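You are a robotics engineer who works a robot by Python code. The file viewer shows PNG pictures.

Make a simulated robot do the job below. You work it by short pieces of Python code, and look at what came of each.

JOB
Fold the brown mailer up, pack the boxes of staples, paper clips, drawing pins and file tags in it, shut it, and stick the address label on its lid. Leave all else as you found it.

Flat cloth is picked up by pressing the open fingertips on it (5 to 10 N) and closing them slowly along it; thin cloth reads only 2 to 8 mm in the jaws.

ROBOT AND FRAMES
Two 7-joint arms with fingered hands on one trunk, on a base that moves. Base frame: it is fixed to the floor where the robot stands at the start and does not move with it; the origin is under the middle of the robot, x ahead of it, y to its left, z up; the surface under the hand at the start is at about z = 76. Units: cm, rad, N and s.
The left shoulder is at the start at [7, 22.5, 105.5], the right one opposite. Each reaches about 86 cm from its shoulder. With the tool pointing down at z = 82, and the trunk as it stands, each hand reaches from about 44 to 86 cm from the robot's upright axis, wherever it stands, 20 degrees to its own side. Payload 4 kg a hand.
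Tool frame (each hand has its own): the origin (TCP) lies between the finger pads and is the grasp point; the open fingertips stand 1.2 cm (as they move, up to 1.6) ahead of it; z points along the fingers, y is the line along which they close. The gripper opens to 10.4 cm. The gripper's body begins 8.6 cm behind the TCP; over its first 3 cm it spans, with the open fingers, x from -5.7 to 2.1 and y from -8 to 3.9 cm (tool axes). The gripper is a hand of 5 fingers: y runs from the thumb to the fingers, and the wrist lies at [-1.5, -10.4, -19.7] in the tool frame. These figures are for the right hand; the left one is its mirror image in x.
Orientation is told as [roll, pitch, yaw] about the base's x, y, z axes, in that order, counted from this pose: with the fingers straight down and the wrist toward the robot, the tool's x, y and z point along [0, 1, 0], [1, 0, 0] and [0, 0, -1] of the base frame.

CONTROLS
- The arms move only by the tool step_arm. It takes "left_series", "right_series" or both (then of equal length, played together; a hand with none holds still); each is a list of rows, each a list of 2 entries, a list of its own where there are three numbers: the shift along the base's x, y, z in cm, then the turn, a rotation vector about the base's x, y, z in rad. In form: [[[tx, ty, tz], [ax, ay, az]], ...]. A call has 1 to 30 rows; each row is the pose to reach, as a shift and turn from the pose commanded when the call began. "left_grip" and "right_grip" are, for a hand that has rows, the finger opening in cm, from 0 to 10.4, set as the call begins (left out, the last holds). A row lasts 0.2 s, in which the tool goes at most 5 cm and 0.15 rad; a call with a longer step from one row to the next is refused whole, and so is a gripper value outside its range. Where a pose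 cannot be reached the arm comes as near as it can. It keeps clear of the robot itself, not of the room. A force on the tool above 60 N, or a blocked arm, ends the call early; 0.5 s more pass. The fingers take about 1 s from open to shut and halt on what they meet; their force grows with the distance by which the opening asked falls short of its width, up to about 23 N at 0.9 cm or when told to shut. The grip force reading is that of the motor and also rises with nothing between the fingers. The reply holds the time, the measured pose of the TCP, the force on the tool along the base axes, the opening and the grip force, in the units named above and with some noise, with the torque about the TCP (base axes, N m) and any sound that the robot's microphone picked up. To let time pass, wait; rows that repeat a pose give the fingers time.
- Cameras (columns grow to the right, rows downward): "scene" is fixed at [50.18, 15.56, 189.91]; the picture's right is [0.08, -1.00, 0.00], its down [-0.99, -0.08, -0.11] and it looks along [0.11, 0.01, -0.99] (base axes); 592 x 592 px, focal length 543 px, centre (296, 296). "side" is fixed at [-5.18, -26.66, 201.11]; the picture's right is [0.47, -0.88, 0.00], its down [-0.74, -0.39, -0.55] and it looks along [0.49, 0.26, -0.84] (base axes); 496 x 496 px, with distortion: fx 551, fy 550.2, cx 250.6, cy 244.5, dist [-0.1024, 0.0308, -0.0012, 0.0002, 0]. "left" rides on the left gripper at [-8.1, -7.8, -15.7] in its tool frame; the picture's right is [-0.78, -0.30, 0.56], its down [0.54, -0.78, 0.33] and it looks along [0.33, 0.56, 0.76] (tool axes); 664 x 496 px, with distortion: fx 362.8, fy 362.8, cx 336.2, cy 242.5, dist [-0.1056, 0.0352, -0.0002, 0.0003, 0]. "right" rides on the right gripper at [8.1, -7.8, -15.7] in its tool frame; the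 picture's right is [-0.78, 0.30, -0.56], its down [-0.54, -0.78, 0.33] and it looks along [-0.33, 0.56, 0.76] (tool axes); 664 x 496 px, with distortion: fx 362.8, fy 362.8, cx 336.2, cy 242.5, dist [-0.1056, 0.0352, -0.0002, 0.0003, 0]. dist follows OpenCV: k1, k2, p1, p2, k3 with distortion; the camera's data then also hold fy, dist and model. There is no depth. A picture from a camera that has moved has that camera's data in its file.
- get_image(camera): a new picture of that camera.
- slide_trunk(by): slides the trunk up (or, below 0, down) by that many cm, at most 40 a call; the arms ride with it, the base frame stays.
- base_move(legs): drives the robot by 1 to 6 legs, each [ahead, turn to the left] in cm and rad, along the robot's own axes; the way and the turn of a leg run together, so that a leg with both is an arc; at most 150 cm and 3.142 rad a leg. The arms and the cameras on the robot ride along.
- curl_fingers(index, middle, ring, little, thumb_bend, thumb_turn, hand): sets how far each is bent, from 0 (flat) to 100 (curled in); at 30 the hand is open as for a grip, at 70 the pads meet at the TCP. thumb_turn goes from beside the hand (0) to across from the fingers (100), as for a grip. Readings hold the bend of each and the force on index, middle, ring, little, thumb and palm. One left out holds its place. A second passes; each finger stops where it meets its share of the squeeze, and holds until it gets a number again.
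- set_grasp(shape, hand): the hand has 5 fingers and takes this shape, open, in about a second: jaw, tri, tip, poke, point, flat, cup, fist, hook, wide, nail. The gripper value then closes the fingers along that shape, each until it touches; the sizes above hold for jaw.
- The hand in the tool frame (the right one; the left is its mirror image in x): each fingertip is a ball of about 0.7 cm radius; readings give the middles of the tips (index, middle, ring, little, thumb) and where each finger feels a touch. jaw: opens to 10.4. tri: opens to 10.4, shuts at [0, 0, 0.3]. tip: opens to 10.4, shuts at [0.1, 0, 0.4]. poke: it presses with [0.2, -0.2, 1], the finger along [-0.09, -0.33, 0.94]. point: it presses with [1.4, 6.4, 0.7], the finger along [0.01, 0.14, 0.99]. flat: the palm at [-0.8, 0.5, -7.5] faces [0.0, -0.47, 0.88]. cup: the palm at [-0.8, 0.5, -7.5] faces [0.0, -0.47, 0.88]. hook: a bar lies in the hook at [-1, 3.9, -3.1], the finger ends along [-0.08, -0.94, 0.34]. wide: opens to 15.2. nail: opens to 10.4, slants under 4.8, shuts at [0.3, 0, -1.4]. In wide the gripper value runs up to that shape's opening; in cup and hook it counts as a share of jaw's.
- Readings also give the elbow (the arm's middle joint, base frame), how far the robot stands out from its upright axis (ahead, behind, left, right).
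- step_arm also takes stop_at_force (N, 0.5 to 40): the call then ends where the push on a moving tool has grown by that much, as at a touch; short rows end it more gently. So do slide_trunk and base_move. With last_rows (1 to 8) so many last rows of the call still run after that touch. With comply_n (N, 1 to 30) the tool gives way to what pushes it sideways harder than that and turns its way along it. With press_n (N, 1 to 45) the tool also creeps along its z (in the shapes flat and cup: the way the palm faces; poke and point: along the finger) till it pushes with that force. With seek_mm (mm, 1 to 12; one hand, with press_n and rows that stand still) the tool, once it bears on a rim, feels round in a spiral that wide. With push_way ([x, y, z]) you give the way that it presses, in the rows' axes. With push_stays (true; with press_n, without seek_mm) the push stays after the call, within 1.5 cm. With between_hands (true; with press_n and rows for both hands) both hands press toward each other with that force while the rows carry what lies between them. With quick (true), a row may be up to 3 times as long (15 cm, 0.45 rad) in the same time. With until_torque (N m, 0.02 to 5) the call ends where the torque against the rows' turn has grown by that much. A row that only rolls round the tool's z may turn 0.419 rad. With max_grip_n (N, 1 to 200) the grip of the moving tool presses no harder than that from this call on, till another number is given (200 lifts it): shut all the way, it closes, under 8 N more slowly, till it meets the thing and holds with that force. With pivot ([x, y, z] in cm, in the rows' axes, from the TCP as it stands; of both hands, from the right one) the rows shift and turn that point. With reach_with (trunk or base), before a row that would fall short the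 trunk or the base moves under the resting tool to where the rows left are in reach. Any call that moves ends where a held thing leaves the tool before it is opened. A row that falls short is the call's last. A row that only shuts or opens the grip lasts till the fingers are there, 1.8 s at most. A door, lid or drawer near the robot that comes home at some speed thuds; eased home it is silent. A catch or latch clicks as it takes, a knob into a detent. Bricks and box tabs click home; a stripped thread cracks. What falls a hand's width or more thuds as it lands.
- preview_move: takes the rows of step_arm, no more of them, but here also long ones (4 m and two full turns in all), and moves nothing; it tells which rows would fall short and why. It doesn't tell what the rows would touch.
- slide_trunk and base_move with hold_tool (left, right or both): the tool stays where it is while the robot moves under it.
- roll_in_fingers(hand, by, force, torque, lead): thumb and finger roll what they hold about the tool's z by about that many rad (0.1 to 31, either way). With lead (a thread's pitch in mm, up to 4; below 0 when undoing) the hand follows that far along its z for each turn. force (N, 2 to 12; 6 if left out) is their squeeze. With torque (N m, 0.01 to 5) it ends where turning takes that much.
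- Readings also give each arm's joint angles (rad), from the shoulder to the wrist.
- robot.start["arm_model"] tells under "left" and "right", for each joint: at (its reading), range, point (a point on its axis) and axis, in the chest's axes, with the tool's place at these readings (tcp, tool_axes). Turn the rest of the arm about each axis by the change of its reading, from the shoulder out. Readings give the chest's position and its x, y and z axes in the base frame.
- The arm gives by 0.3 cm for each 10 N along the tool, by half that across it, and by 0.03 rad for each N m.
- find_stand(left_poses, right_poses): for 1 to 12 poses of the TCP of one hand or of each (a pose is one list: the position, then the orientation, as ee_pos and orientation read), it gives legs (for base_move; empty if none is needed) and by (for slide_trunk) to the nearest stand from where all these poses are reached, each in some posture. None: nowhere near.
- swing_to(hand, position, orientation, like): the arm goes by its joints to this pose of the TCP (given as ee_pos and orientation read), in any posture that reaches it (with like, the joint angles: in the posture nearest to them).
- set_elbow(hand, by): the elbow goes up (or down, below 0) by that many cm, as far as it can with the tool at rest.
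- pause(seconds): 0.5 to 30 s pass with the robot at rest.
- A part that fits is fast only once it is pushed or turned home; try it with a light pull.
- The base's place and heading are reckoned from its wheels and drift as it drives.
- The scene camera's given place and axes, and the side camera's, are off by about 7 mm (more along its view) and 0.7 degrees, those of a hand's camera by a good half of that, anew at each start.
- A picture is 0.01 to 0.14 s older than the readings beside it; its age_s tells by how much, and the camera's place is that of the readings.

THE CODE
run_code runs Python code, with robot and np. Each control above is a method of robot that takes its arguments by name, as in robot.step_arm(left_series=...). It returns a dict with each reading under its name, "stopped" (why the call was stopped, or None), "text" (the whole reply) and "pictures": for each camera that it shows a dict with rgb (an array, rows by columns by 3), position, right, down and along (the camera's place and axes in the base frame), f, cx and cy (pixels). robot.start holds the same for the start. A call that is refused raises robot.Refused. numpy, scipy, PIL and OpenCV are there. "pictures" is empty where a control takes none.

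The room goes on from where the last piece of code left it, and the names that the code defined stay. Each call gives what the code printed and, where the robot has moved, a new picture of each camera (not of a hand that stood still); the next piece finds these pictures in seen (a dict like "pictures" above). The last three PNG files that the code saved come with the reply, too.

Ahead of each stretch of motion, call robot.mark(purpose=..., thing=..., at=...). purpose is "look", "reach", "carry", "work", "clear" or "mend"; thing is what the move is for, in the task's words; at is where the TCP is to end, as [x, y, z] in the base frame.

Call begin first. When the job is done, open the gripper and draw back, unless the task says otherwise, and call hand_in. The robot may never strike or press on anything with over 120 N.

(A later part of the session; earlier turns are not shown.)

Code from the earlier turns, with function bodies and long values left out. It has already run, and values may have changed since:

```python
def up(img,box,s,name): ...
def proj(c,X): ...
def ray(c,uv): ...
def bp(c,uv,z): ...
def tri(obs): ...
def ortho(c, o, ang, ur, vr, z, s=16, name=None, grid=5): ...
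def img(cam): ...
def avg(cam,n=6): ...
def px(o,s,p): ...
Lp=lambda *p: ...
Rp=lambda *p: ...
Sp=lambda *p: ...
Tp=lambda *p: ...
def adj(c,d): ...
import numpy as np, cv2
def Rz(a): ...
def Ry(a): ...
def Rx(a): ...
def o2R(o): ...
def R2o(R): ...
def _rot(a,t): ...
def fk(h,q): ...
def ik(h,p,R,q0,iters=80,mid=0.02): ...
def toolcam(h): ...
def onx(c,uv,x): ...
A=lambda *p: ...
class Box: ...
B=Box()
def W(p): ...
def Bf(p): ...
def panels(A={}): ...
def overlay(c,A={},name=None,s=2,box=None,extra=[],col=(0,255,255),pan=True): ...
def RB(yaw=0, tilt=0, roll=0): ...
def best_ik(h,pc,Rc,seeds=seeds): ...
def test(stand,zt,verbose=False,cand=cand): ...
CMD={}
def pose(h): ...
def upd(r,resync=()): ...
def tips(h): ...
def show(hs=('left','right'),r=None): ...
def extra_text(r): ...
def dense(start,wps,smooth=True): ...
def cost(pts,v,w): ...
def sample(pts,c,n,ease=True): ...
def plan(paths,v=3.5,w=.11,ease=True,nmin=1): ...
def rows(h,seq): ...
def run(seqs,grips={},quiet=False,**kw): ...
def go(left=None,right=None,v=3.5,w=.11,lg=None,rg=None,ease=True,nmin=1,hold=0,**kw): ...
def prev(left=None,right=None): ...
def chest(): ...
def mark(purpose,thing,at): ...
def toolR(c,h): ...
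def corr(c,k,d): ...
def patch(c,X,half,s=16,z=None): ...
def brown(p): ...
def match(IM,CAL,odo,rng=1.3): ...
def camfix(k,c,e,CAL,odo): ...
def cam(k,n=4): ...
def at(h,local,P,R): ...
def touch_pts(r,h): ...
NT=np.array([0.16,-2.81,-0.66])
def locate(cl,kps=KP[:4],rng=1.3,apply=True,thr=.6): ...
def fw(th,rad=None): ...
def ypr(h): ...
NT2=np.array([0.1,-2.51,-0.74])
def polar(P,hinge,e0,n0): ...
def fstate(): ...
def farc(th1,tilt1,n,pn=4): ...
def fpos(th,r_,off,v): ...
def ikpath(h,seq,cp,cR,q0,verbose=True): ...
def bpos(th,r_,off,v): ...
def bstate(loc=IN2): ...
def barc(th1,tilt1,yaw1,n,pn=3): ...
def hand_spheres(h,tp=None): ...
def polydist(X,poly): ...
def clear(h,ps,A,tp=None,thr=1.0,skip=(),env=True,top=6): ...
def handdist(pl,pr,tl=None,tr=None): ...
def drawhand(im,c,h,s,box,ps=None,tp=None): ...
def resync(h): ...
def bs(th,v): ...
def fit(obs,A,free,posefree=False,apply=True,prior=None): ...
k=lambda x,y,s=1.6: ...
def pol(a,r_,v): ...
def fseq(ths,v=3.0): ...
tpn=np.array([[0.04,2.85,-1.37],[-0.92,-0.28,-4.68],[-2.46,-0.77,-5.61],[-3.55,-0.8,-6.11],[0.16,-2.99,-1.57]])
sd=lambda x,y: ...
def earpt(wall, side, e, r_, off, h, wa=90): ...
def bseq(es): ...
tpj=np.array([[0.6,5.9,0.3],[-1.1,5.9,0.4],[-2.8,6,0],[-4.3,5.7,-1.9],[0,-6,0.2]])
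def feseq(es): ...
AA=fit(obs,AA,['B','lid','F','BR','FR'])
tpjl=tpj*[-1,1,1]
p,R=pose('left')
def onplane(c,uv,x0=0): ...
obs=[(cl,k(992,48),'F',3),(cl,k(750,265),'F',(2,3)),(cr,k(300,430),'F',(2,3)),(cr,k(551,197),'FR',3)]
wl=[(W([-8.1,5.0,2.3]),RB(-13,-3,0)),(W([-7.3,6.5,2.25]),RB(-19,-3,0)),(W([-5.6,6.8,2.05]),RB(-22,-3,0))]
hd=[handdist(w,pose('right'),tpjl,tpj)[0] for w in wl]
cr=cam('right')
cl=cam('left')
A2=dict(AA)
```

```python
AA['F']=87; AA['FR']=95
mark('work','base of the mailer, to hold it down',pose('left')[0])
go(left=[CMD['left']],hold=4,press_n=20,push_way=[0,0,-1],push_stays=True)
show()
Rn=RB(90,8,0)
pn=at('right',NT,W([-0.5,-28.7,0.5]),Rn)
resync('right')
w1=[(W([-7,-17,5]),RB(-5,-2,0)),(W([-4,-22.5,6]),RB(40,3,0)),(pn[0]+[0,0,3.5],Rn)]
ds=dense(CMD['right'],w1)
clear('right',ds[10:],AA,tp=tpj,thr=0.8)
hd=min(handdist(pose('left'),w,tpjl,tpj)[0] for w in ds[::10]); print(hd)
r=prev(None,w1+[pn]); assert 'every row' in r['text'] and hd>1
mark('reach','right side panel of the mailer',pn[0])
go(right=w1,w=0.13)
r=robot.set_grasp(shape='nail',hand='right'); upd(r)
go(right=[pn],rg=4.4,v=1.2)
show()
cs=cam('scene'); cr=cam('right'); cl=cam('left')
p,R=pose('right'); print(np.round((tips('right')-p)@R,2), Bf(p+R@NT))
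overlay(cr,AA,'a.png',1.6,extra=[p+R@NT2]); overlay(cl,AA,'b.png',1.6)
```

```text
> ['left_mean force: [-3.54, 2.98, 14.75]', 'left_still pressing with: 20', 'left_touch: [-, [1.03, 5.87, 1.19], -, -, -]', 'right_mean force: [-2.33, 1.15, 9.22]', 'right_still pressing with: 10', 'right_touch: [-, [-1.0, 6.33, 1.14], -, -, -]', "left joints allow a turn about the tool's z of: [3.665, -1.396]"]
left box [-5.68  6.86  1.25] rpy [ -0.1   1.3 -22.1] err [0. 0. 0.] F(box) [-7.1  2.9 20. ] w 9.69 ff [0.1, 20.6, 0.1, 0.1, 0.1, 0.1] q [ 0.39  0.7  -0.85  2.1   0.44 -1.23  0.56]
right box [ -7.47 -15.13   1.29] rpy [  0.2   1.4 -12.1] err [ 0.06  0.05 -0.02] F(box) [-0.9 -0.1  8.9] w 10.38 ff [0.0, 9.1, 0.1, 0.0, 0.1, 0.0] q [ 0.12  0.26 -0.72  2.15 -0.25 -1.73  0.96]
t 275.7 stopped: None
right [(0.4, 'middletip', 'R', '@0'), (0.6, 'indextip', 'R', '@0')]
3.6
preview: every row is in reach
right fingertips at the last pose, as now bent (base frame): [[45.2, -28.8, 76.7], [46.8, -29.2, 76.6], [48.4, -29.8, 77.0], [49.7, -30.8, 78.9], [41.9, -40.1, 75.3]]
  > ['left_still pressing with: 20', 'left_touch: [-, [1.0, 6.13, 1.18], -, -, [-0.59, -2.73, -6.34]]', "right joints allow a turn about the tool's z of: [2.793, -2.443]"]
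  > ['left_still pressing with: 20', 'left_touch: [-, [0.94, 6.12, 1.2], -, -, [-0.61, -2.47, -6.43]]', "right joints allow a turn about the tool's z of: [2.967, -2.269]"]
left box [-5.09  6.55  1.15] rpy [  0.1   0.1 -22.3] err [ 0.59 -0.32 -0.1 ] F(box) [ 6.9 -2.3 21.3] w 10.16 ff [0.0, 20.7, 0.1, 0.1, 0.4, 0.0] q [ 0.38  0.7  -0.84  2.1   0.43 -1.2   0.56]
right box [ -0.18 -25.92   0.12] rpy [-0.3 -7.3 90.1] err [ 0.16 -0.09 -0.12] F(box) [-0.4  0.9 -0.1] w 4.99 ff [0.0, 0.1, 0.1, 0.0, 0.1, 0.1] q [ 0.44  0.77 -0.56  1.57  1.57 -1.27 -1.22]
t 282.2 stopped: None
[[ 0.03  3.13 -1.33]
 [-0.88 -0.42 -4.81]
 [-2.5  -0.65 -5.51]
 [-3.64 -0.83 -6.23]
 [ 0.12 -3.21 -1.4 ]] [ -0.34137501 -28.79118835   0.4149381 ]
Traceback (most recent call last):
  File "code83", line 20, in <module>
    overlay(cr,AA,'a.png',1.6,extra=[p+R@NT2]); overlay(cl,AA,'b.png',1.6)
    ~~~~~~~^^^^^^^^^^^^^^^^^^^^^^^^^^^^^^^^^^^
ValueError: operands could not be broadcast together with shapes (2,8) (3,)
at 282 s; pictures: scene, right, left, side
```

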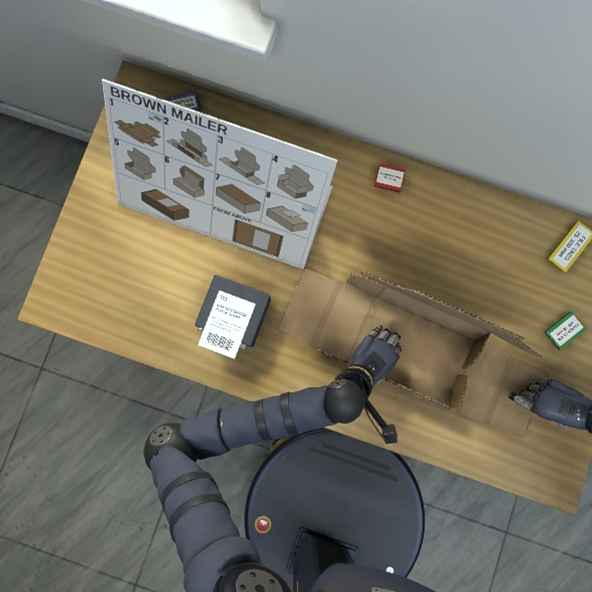

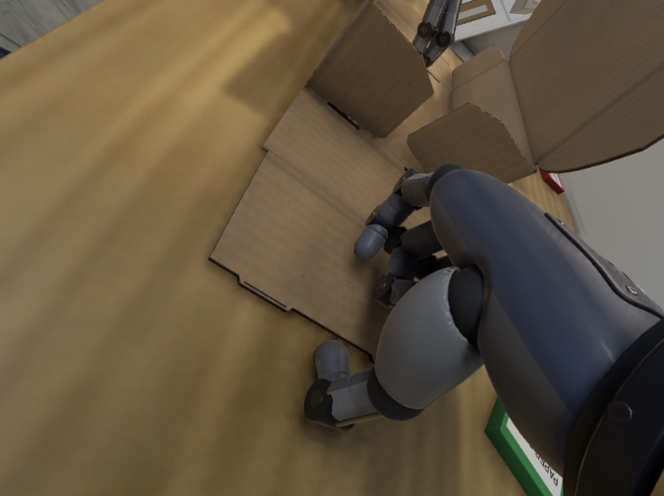

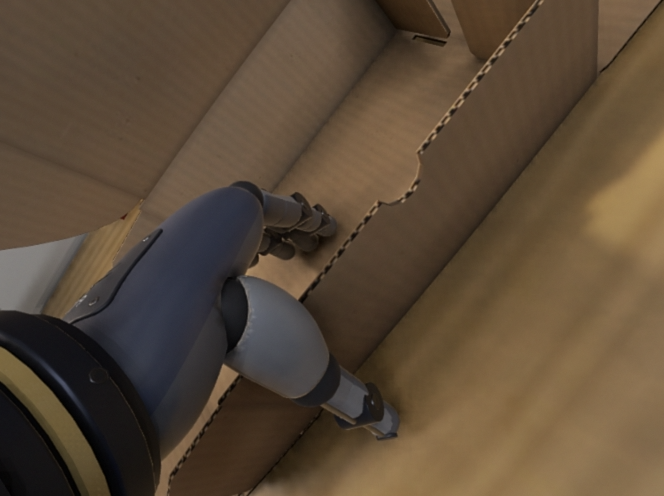

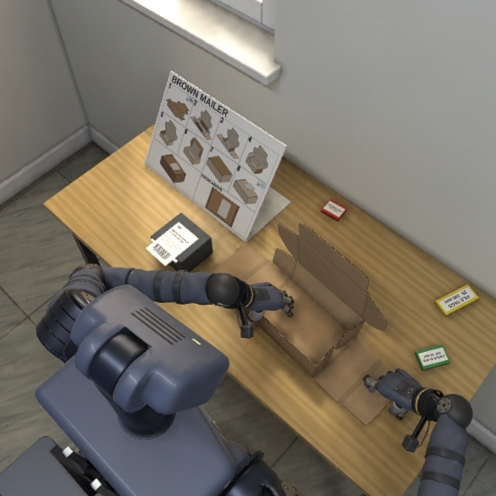

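```python
obs=[(cr,k(209,259,1),'Ri',3),(cr,k(340,338,1),'Ri',(2,3)),(cr,k(262,148,1),'R',3),(cr,k(306,87,1),'R',0),(cl,k(598,72,1),'R',0),(cl,k(450,240,1),'F',(0,1)),(cl,k(300,130,1),'F',(2,3)) ][:6]
P=panels(AA); print(P['Ri'],P['R'])
overlay(cr,AA,'a.png',1.6); overlay(cl,AA,'b.png',1.6); overlay(cs,AA,'c.png',3,(280,250,560,470))
```

```text
[[ -7.3 -20.1   0. ]
 [  7.3 -20.1   0. ]
 [  7.1 -27.6   0. ]
 [ -7.1 -27.6   0. ]] [[ -7.7 -11.7  -0. ]
 [  7.7 -11.7   0. ]
 [  7.7 -19.4   0. ]
 [ -7.7 -19.4   0. ]]
at 282 s; pictures: a.png, b.png, c.png
```

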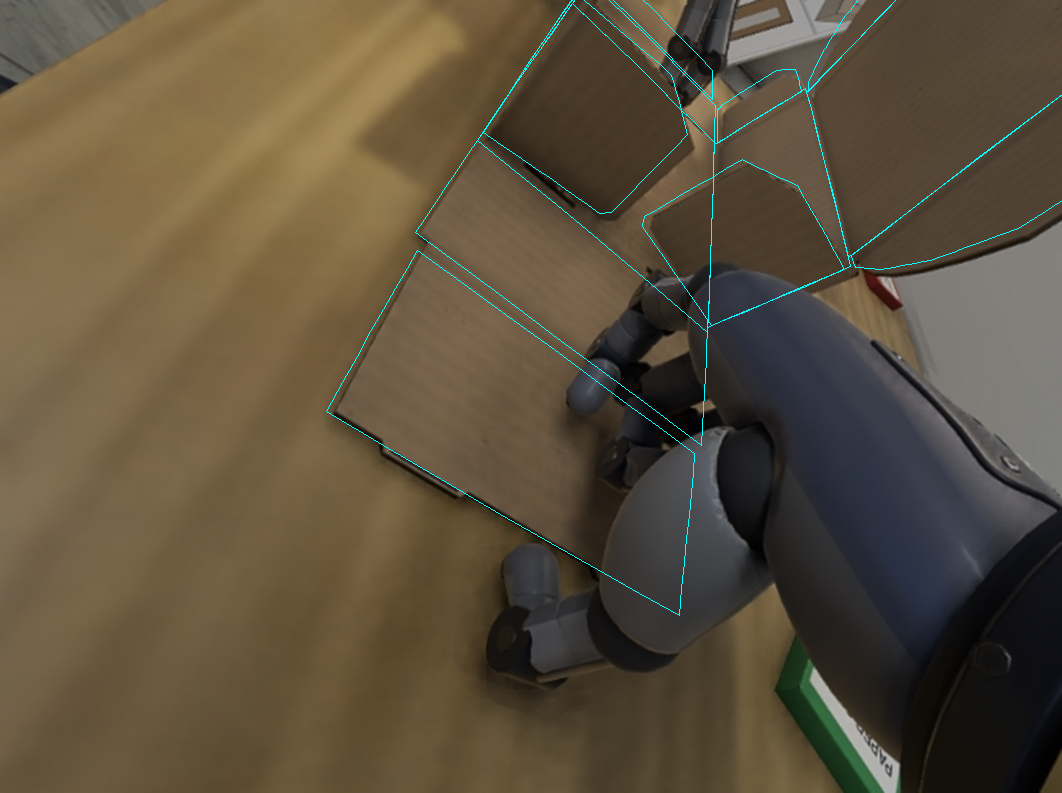

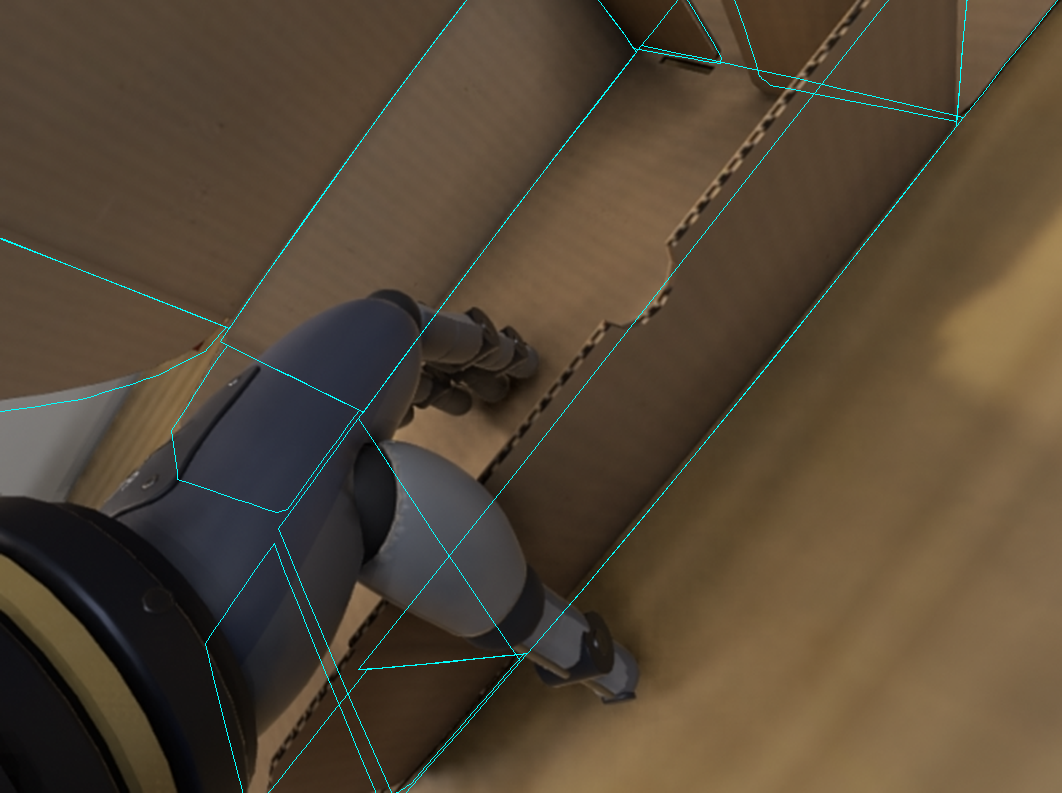

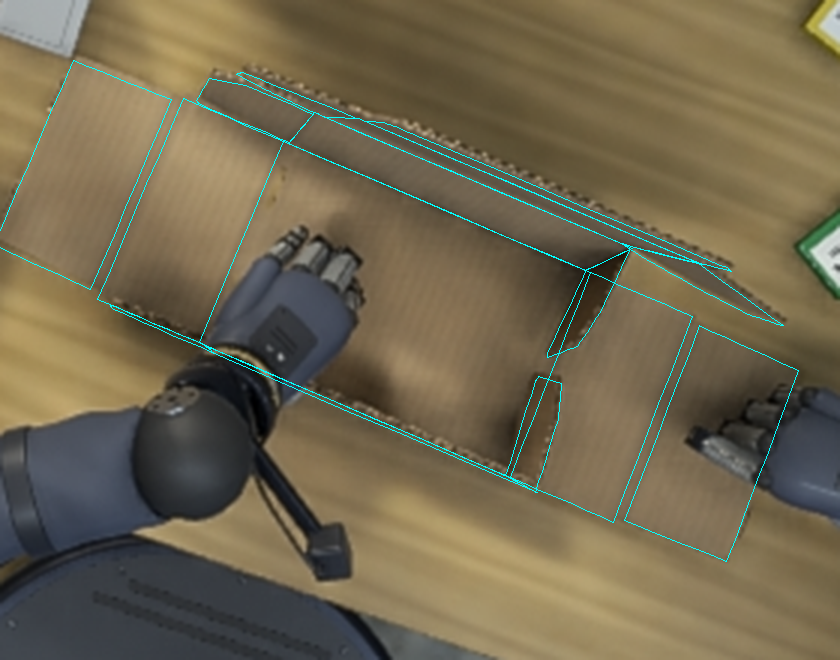

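```python
B.o=B.o+Rz(B.a)@np.array([0.2,0,0]); AA['F']=90
mark('work','right side panel of the mailer',at('right',NT,W([0.5,-27.6,-.3]),Rn)[0])
go(right=[at('right',NT,W([0.3,-28.55,-0.05]),Rn)],v=1.0)
p,R=pose('right'); print(Bf(p+R@NT),Bf(p+R@NT2)); show()
seq=[at('right',NT,W([0.3,v,-0.05]),Rn) for v in [-28.55,-28.55,-28.45,-28.3,-28.15,-28.0,-27.9,-27.8,-27.75,-27.7]]
run({'right':seq},press_n=2,push_way=[0,0,-1])
p,R=pose('right'); print(Bf(p+R@NT),Bf(p+R@NT2)); show(); print(np.round((tips('right')-p)@R,2))
cr=cam('right'); up(cr['rgb'],(230,250,430,450),4,'a.png')
```

```text
> ['left_still pressing with: 20', 'left_touch: [-, [1.01, 6.1, 1.17], -, -, [-0.66, -2.75, -6.29]]', "right joints allow a turn about the tool's z of: [2.967, -2.269]"]
[  0.3550916  -28.64586186  -0.3350619 ] [  0.41367687 -28.35838209  -0.21706552]
left box [-5.27  6.57  1.15] rpy [  0.1   0.1 -22.3] err [ 0.61 -0.29 -0.1 ] F(box) [ 6.7 -2.3 20.1] w 9.33 ff [0.0, 20.7, 0.1, 0.1, 0.3, 0.0] q [ 0.38  0.7  -0.85  2.1   0.42 -1.21  0.56]
right box [  0.51 -25.77  -0.63] rpy [-0.3 -7.3 90.2] err [ 0.05 -0.1  -0.32] F(box) [ 0.1  0.1 -0.2] w 4.37 ff [0.0, 0.1, 0.0, 0.0, 0.0, 0.0] q [ 0.46  0.74 -0.57  1.52  1.56 -1.28 -1.24]
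t 283.1 stopped: None
  > ['left_still pressing with: 20', 'left_touch: [-, [1.01, 6.3, 1.14], -, -, [-0.61, -2.65, -6.39]]', 'right_touch: [-, -, -, -, [-0.14, -3.22, -0.69]]', "right joints allow a turn about the tool's z of: [2.967, -2.269]"]
[  0.38525782 -27.89156232  -0.30644983] [  0.44470517 -27.6039069   -0.18931584]
left box [-5.41  6.62  1.15] rpy [  0.1   0.2 -22.3] err [ 0.47 -0.24 -0.1 ] F(box) [ 6.1 -1.9 21. ] w 9.13 ff [0.0, 20.0, 0.0, 0.0, 0.4, 0.0] q [ 0.38  0.7  -0.85  2.1   0.43 -1.21  0.56]
right box [  0.55 -25.02  -0.61] rpy [-0.3 -7.2 90. ] err [0. 0. 0.] F(box) [-0.2 -1.1  1.7] w 4.44 ff [0.0, 0.0, 0.1, 0.0, 2.2, 0.0] q [ 0.47  0.72 -0.58  1.52  1.55 -1.27 -1.22]
t 285.4 stopped: None
[[ 0.13  2.88 -1.48]
 [-0.84 -0.36 -4.68]
 [-2.5  -0.65 -5.51]
 [-3.75 -0.78 -6.12]
 [ 0.28 -3.02 -1.48]]
at 286 s; pictures: scene, right, left, side, a.png
```

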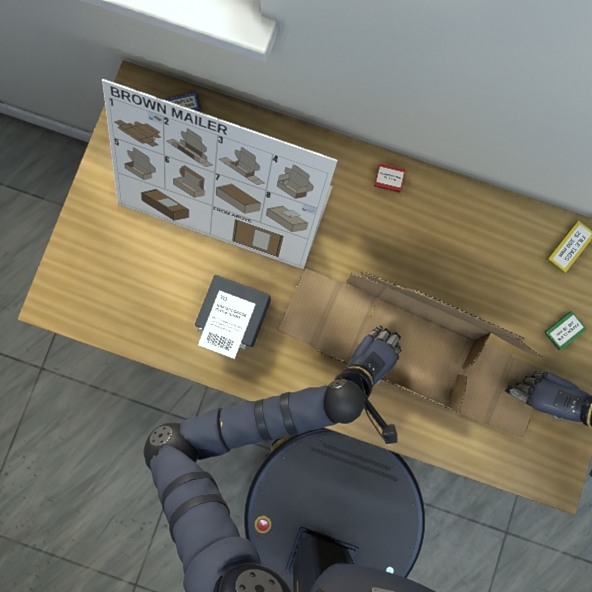

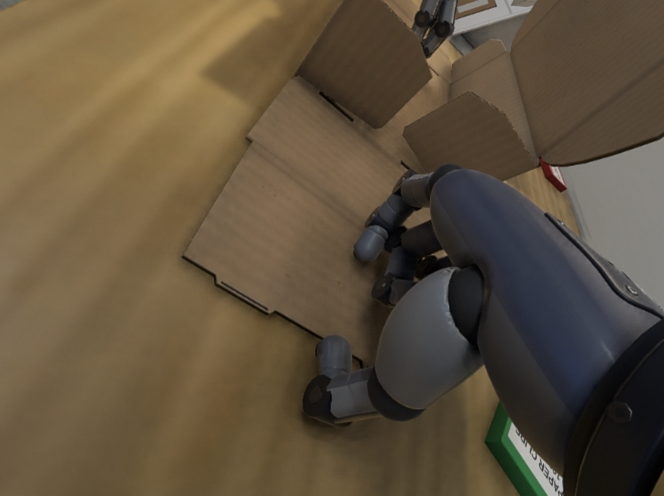

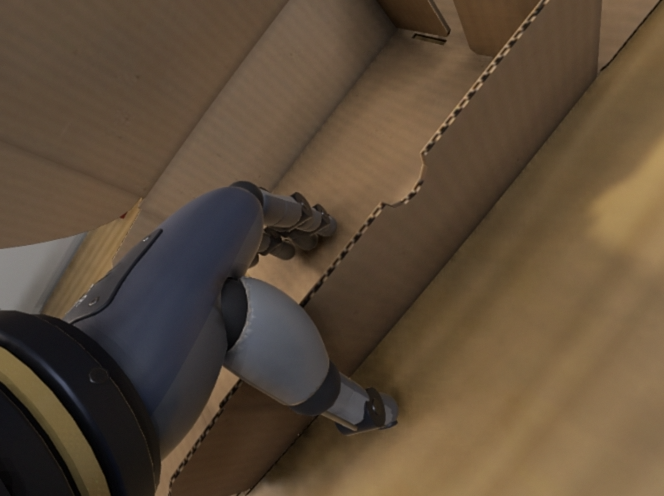

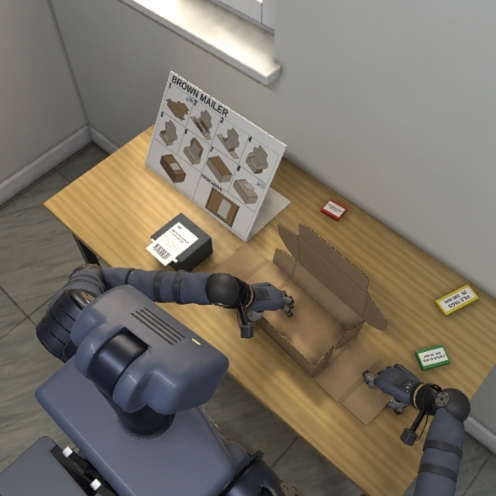

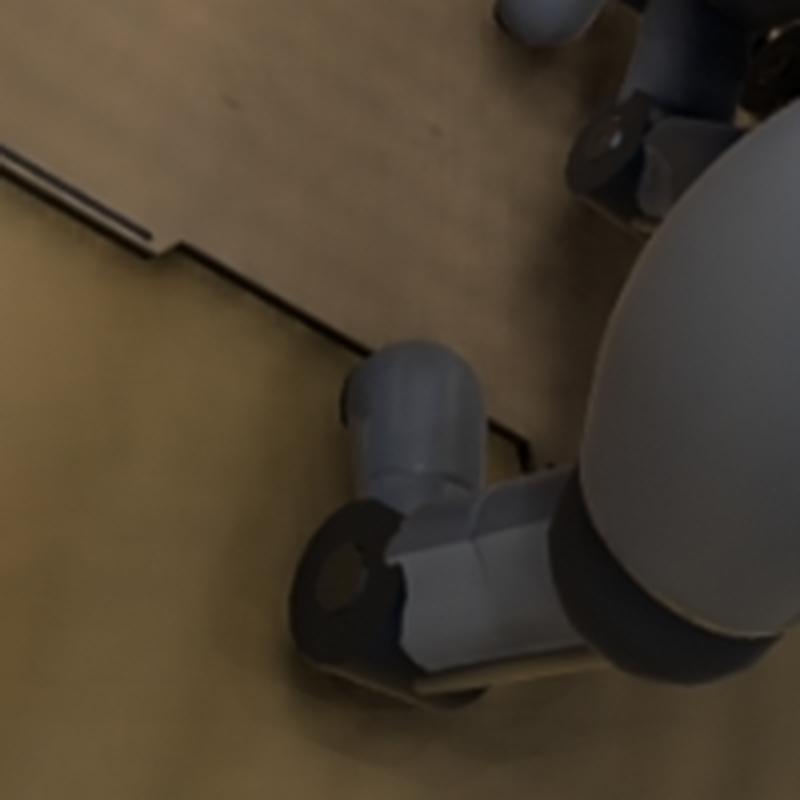

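```python
c0=CMD['right']
run({'right':[(c0[0]+Rz(B.a)@[0,d,0],c0[1]) for d in [0.08,0.16,0.24,0.3,0.3]]},press_n=2,push_way=[0,0,-1])
p,R=pose('right'); print(Bf(p+R@NT),Bf(p+R@NT2)); show()
c0=CMD['right']; vv=(Rz(B.a)@[0,1,0]).tolist()
zs=[0,0.03,0.08,0.15,0.25,0.35,0.47,0.6,0.75,0.9,1.05,1.2,1.4,1.6]
run({'right':[(c0[0]+Rz(B.a)@[0,z*z/32,z],c0[1]) for z in zs]},press_n=4.5,push_way=vv)
p,R=pose('right'); print(Bf(p+R@NT),Bf(p+R@NT2)); show()
cr=cam('right'); A2=dict(AA); A2['R']=5; overlay(cr,A2,'a.png',1.6)
```

```text
> ['left_still pressing with: 20', 'left_touch: [-, [1.04, 6.26, 1.08], -, -, [-0.6, -2.52, -6.37]]', 'right_touch: [-, -, -, -, [-0.21, -2.97, -0.7]]', "right joints allow a turn about the tool's z of: [2.967, -2.269]"]
[  0.36385954 -27.73926253  -0.27103671] [  0.423146   -27.45138804  -0.15436025]
left box [-5.44  6.61  1.16] rpy [  0.1   0.2 -22.3] err [ 0.44 -0.25 -0.09] F(box) [ 4.9 -1.1 21.6] w 9.65 ff [0.0, 20.2, 0.0, 0.0, 1.0, 0.0] q [ 0.38  0.7  -0.85  2.1   0.43 -1.2   0.56]
right box [  0.53 -24.87  -0.58] rpy [-0.5 -7.  90. ] err [0. 0. 0.] F(box) [-0.7 -5.5  4.1] w 4.54 ff [0.0, 0.0, 0.0, 0.1, 7.9, 0.0] q [ 0.47  0.72 -0.58  1.53  1.54 -1.27 -1.22]
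t 289.0 stopped: None
  > ['left_still pressing with: 20', 'left_touch: [-, [0.88, 6.16, 1.16], -, -, [-0.62, -2.65, -6.37]]', 'right_touch: [-, -, -, -, [-0.16, -2.55, -0.7]]', "right joints allow a turn about the tool's z of: [2.967, -2.269]"]
[  0.40346015 -27.69628637   1.23510039] [  0.46298791 -27.40897603   1.3530377 ]
left box [-5.43  6.63  1.17] rpy [  0.1   0.3 -22.2] err [ 0.45 -0.24 -0.08] F(box) [ 4.8 -1.3 21.4] w 9.09 ff [0.0, 20.9, 0.1, 0.0, 0.5, 0.1] q [ 0.38  0.7  -0.85  2.1   0.42 -1.21  0.56]
right box [  0.57 -24.83   0.94] rpy [-0.3 -7.3 90. ] err [0. 0. 0.] F(box) [-0.2 -4.8  0.4] w 4.43 ff [0.0, 0.0, 0.1, 0.0, 4.8, 0.0] q [ 0.48  0.74 -0.57  1.56  1.55 -1.29 -1.19]
t 292.2 stopped: None
at 292 s; pictures: scene, right, side, a.png
```

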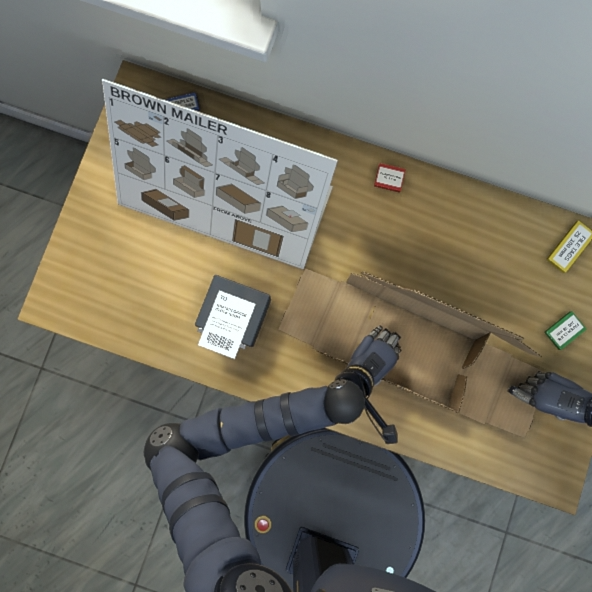

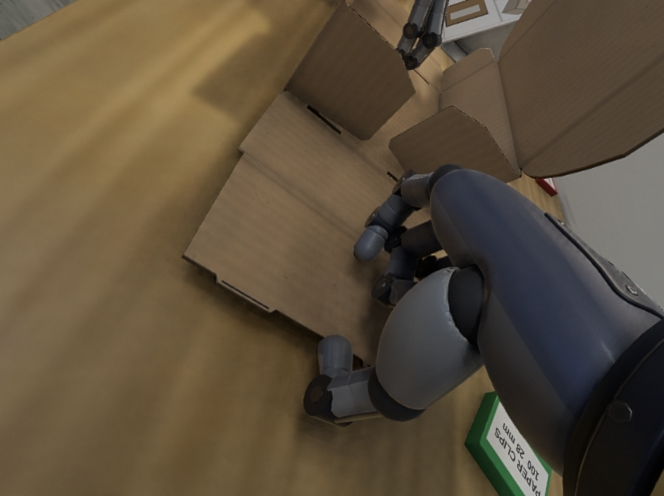

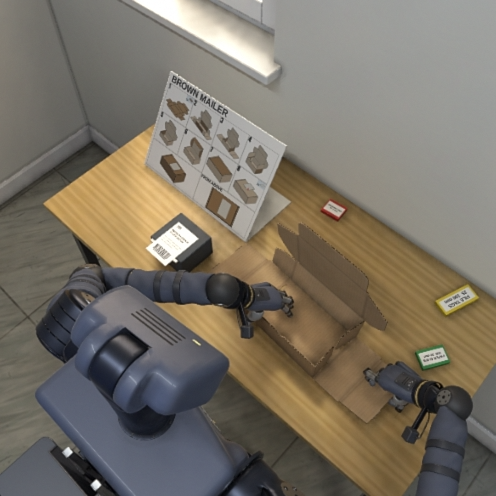

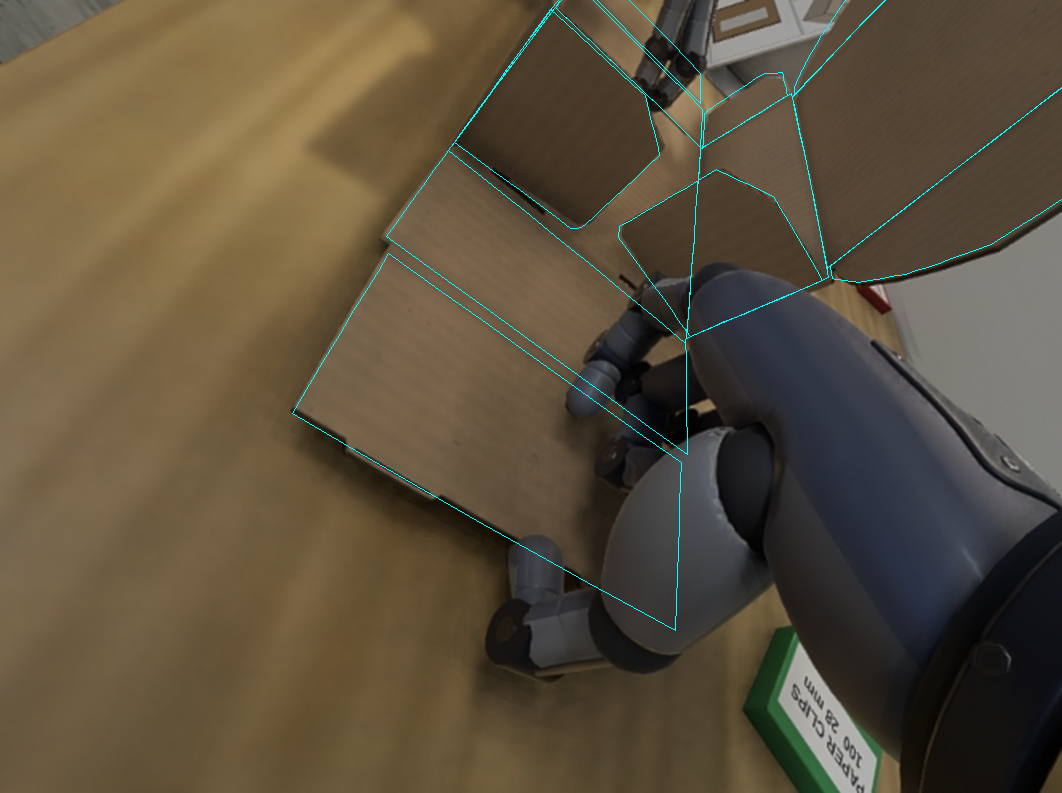

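```python
def dd(a): a=np.radians(a); return np.array([-np.cos(a),np.sin(a)])
def nn(a): a=np.radians(a); return np.array([-np.sin(a),-np.cos(a)])
def sidept(th,ph,s=7.5,off=0,u=0,side=-1):
    q=np.array([-11.7,-.1])+7.7*dd(th)+.7*dd(th+ph/2)+s*dd(th+ph)+off*nn(th+ph)
    return np.array([u,-side*q[0],q[1]])
c0=CMD['right']; e0=Bf(c0[0]+c0[1]@NT2); print(e0, sidept(5,1))
dv=e0-sidept(5,1,u=e0[0])
path=[(5.5,2),(6.3,4),(7.2,6.5),(8,9),(8.7,12),(9.3,15.5),(9.7,19),(10,23),(10,27),(10,31),(10,35),(10,39),(10,43),(10,47),(10,51),(10,54)]
seq=[at('right',NT2,W(sidept(t,f,u=e0[0])+dv),c0[1]) for t,f in path]
run({'right':seq})
p,R=pose('right'); print(Bf(p+R@NT2)); show()
cr=cam('right'); A2=dict(AA); A2['R']=10; A2['Ri']=54; overlay(cr,A2,'a.png',1.6); print(panels(A2)['Ri'])
```

```text
[  0.46298791 -27.40897603   1.3530377 ] [  0.         -27.52639073   1.42215472]
  > ['left_still pressing with: 20', 'left_touch: [-, [0.9, 6.24, 1.11], -, -, [-0.62, -2.63, -6.42]]', 'right_touch: [-, -, -, -, [-0.13, -2.51, -0.86]]', "right joints allow a turn about the tool's z of: [2.269, -2.443]"]
[  0.49024485 -22.90873636   8.4030377 ]
left box [-5.39  6.52  1.16] rpy [  0.1   0.3 -22.2] err [ 0.49 -0.34 -0.09] F(box) [ 4.4 -1.5 21.6] w 9.09 ff [0.1, 20.7, 0.1, 0.1, 0.3, 0.0] q [ 0.38  0.7  -0.85  2.1   0.43 -1.21  0.56]
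right box [  0.59 -20.32   7.99] rpy [-0.3 -7.3 90. ] err [0.03 0.1  0.07] F(box) [-1.2 -2.3  1.2] w 4.43 ff [0.0, 0.0, 0.0, 0.1, 3.5, 0.1] q [ 0.59  0.7  -0.59  1.7   1.52 -1.35 -0.95]
t 298.0 stopped: None
[[ -7.3        -19.84206456   1.75836148]
 [  7.3        -19.84206456   1.75836148]
 [  7.1        -23.12984816   8.49931683]
 [ -7.1        -23.12984816   8.49931683]]
at 298 s; pictures: scene, right, side, a.png
```

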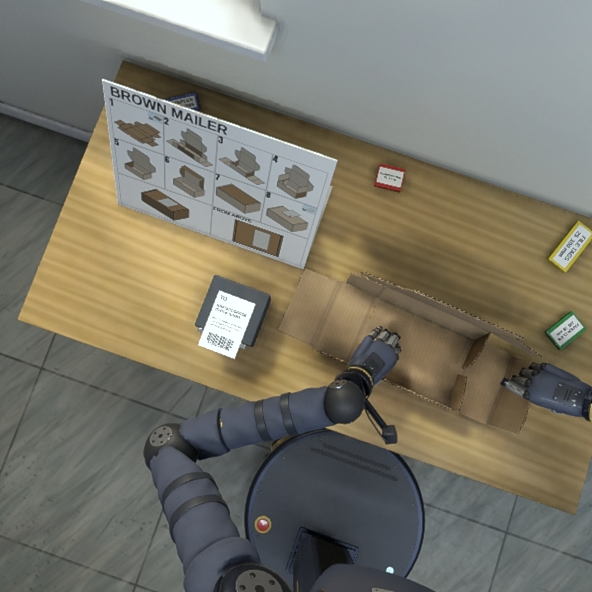

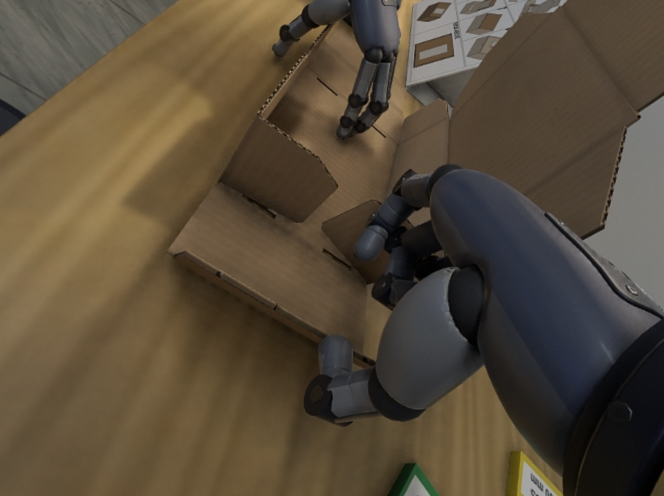

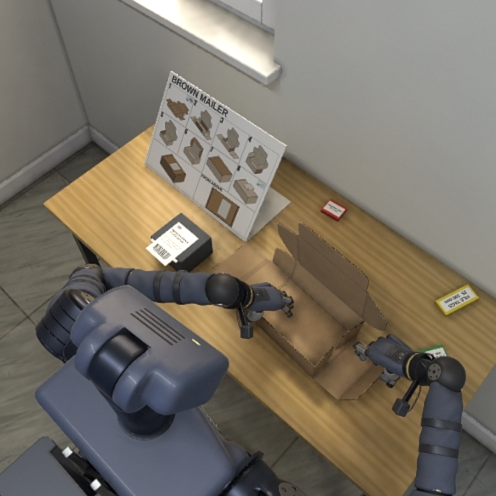

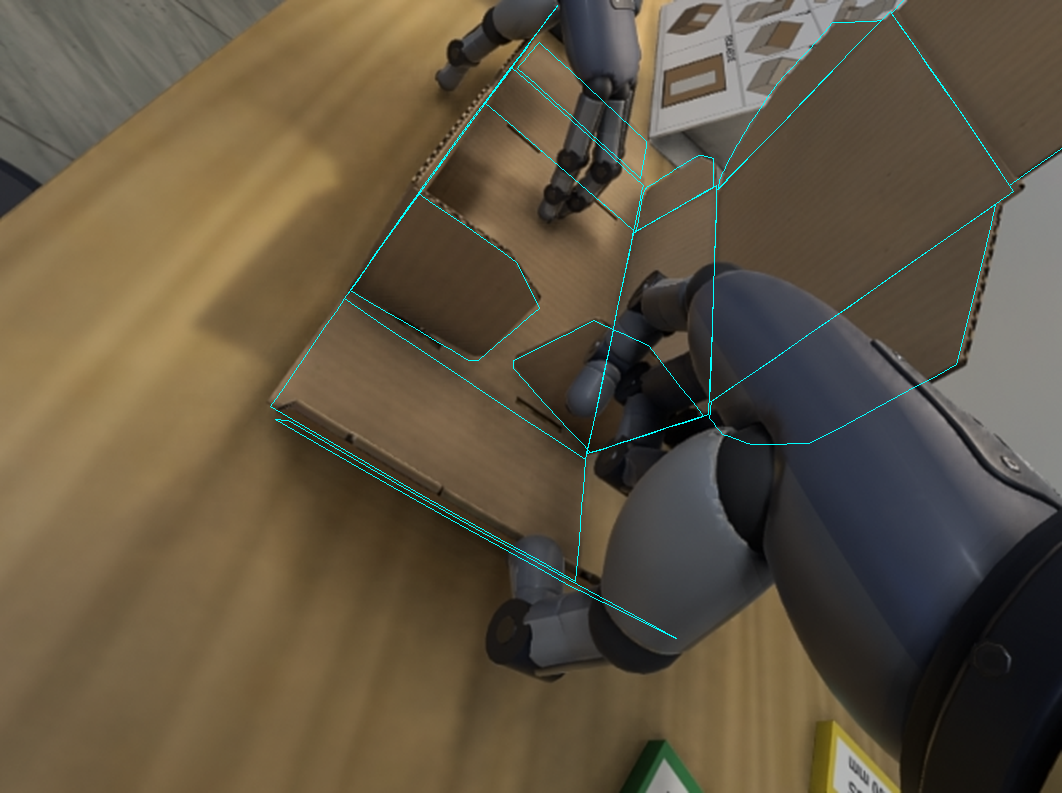

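```python
Rj=RB(90,0,0)
CP=np.array([-0.3,6.8,-1.2])
w1=[at('right',NT2,W(sidept(t,f,u=e0[0])+dv+[0,-d,0]),c0[1]) for t,f,d in [(9.5,48,0),(8,41,0),(7,35,0.15),(6.5,33,0.8)]]
w1+=[(W([-0.3,-26.5,7]),RB(90,6,0)),(W([-0.6,-32,7]),RB(90,2,0)),(W([-0.6,-35,5.5]),Rj)]
A2=dict(AA); A2['R']=5; A2['Ri']=32
clear('right',dense(w1[3],w1[4:]),A2,tp=tpn,thr=1.0)
mark('reach','right side panel of the mailer',w1[-1][0])
go(right=w1,v=2.5)
r=robot.set_grasp(shape='jaw',hand='right'); upd(r); show()
cr=cam('right'); cs=cam('scene'); overlay(cr,A2,'a.png',1.6)
```

```text
right [(0.6, 'thumbtip', 'Ri', '@0')]
  > ['left_still pressing with: 20', 'left_touch: [-, [0.93, 6.27, 1.08], -, -, [-0.56, -2.66, -6.32]]', "right joints allow a turn about the tool's z of: [3.142, -2.269]"]
left box [-5.36  6.56  1.17] rpy [  0.1   0.2 -22.2] err [ 0.51 -0.3  -0.08] F(box) [ 3.4 -2.  21.6] w 9.12 ff [0.0, 20.8, 0.1, 0.0, 0.5, 0.0] q [ 0.38  0.7  -0.85  2.1   0.42 -1.21  0.56]
right box [ -0.74 -35.06   5.51] rpy [ 0.2  0.1 90. ] err [-0.14 -0.06  0.01] F(box) [-0.2  0.3 -0.2] w 9.31 ff [0.1, 0.0, 0.1, 0.0, 0.0, 0.0] q [ 0.47  0.95 -0.49  1.62  1.62 -1.42 -1.2 ]
t 301.0 stopped: None
at 302 s; pictures: scene, right, side, a.png
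```

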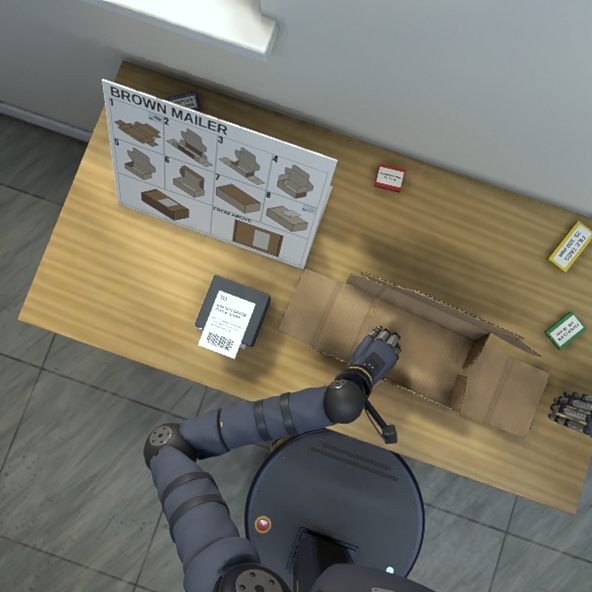

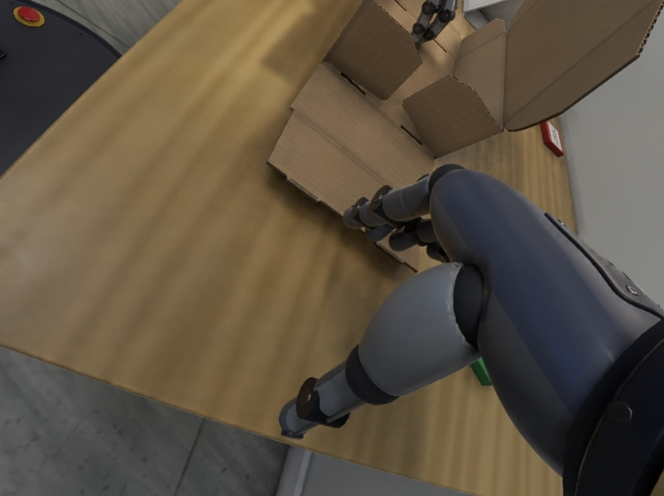

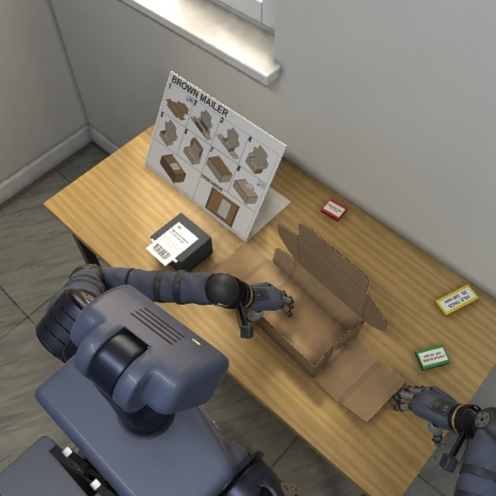

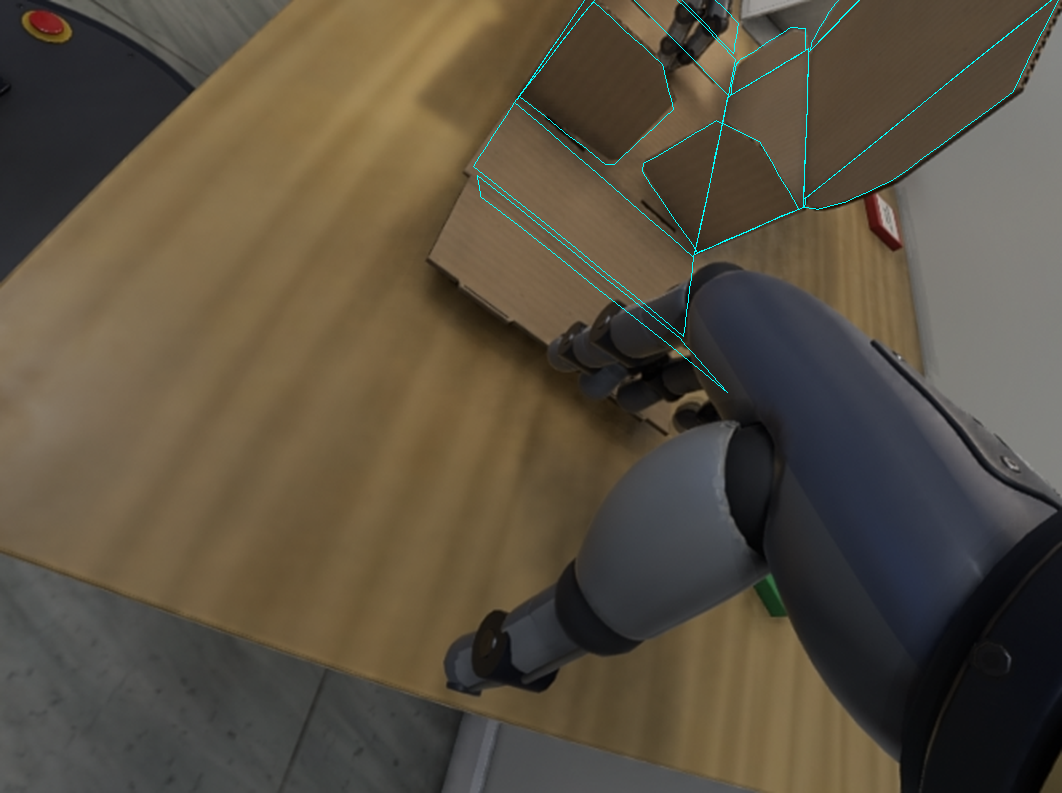

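```python
obs=[(cr,k(428,259),'Ri',3),(cr,k(465,173),'R',3),(cr,k(530,334),'Ri',(2,3)),(cr,k(667,435),'Ri',2),(cs,(548,374),'Ri',2),(cs,(526,436),'Ri',3)]
A2=dict(AA); A2['R']=1; A2['Ri']=14
A2=fit(obs,A2,['R','Ri']); print(np.round(panels(A2)['Ri'],2))
overlay(cr,A2,'a.png',3,(230,60,480,300)); overlay(cs,A2,'b.png',5,(440,310,592,460))
```

```text
{'R': -0.8, 'Ri': 16.1} pose  res(mm) [ 0.8  1.8  0.5  1.5  0.4  1.1  0.4  3.7 -2.9 -1.   2.5]
[[-7.300e+00 -2.009e+01 -1.000e-02]
 [ 7.300e+00 -2.009e+01 -1.000e-02]
 [ 7.100e+00 -2.733e+01  1.970e+00]
 [-7.100e+00 -2.733e+01  1.970e+00]]
at 302 s; pictures: a.png, b.png
```

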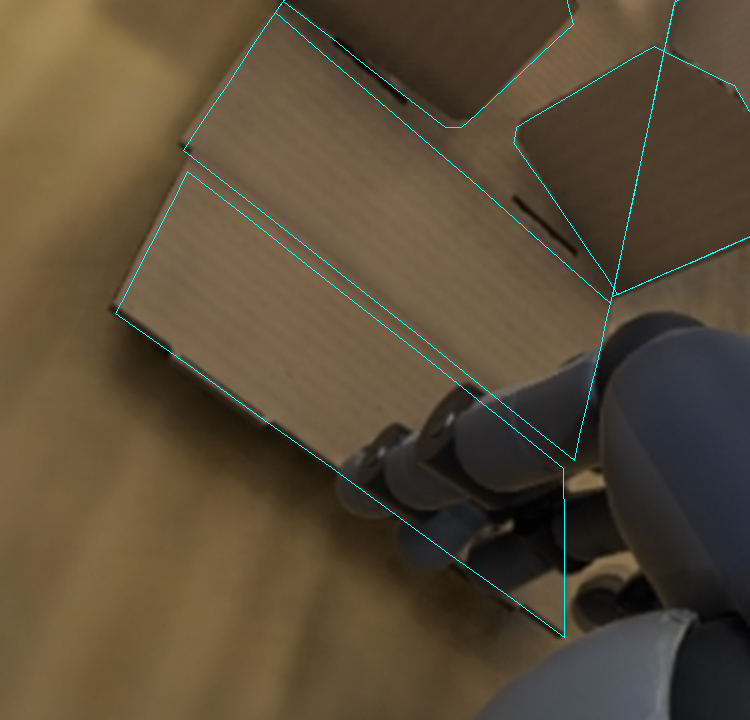

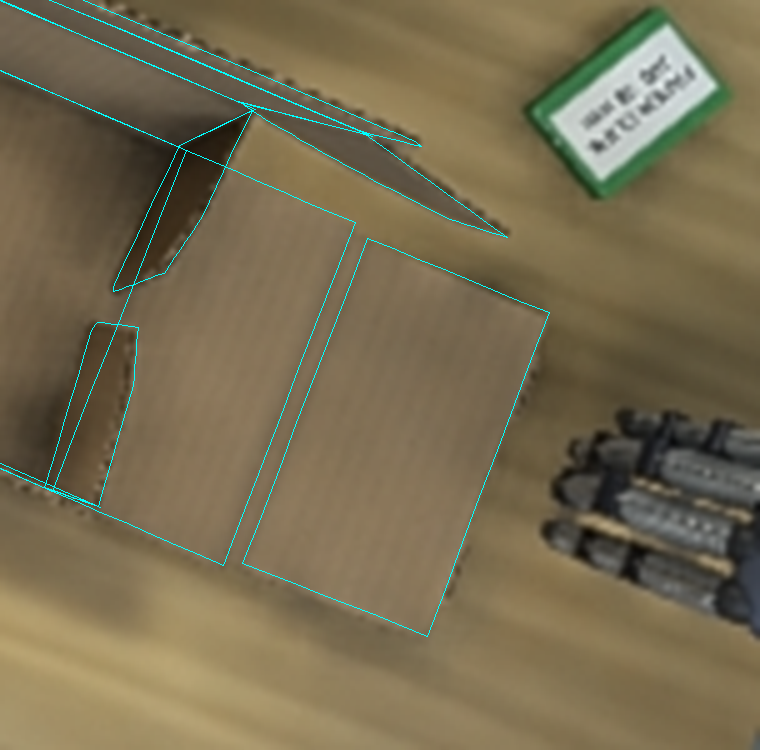

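```python
go(right=[(W([-0.6,-35.3,2.6]),Rj),(W([-0.6,-34.9,1.4]),Rj)],v=2.0)
show(); print([np.round(Bf(t),1) for t in tips('right')])
mark('work','right side wall of the mailer',W([-0.6,-11.3,3]))
c0=CMD['right']
run({'right':[(c0[0]+Rz(B.a)@[0,d,0],c0[1]) for d in np.arange(1,9)*0.2]},stop_at_force=2)
show(); p,R=pose('right'); print(np.round((tips('right')-p)@R,2))
cr=cam('right'); overlay(cr,A2,'a.png',3,(230,60,480,300))
```

```text
> ['left_still pressing with: 20', 'left_touch: [-, [0.95, 6.21, 1.08], -, -, [-0.65, -2.74, -6.3]]', "right joints allow a turn about the tool's z of: [3.316, -2.269]"]
left box [-5.36  6.55  1.17] rpy [  0.1   0.3 -22.2] err [ 0.52 -0.31 -0.08] F(box) [ 4.3 -1.6 21.3] w 9.03 ff [0.0, 20.6, 0.1, 0.0, 0.4, 0.1] q [ 0.38  0.7  -0.85  2.1   0.43 -1.21  0.56]
right box [ -0.8  -35.04   1.13] rpy [ 0.2  0.1 90. ] err [-0.2  -0.14 -0.27] F(box) [-0.4  0.4 -0.4] w 10.28 ff [0.0, 0.0, 0.0, 0.0, 0.0, 0.0] q [ 0.43  0.91 -0.51  1.55  1.59 -1.36 -1.28]
t 304.7 stopped: None
[array([ -1.4, -29.2,   0.8]), array([  0.3, -29.1,   0.8]), array([  1.8, -29. ,   1.1]), array([  3.5, -29.4,   3.1]), array([ -0.8, -41. ,   1. ])]
  > ['left_still pressing with: 20', 'left_touch: [-, [0.97, 6.16, 1.13], -, -, [-0.61, -2.68, -6.31]]', 'right_touch: [-, [-1.09, 6.92, -0.57], -, -, -]', "right joints allow a turn about the tool's z of: [3.142, -2.269]", "stopped in row 6 (right hand): the force on the tool changed by as much as was asked; the commanded pose now lies on the row's line, as far along as the tool got"]
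left box [-5.37  6.54  1.17] rpy [  0.1   0.3 -22.2] err [ 0.51 -0.32 -0.08] F(box) [ 4.8 -0.9 20.7] w 9.03 ff [0.1, 20.6, 0.0, 0.1, 0.5, 0.0] q [ 0.38  0.7  -0.85  2.1   0.43 -1.21  0.56]
right box [ -0.64 -34.21   1.39] rpy [ 0.1  0.1 90. ] err [0. 0. 0.] F(box) [-0.1 -2.6  0.3] w 10.32 ff [0.0, 1.8, 0.0, 0.1, 0.0, 0.0] q [ 0.44  0.89 -0.52  1.56  1.58 -1.36 -1.26]
t 306.4 stopped: stopped in row 6 (right hand): the force on the tool changed by as much as was asked; the commanded pose now lies on the row's line, as far along as the tool got
[[ 0.59  5.88  0.3 ]
 [-1.07  5.88  0.33]
 [-2.63  6.02  0.03]
 [-4.34  5.62 -1.94]
 [ 0.05 -5.91  0.17]]
at 306 s; pictures: scene, right, side, a.png
```

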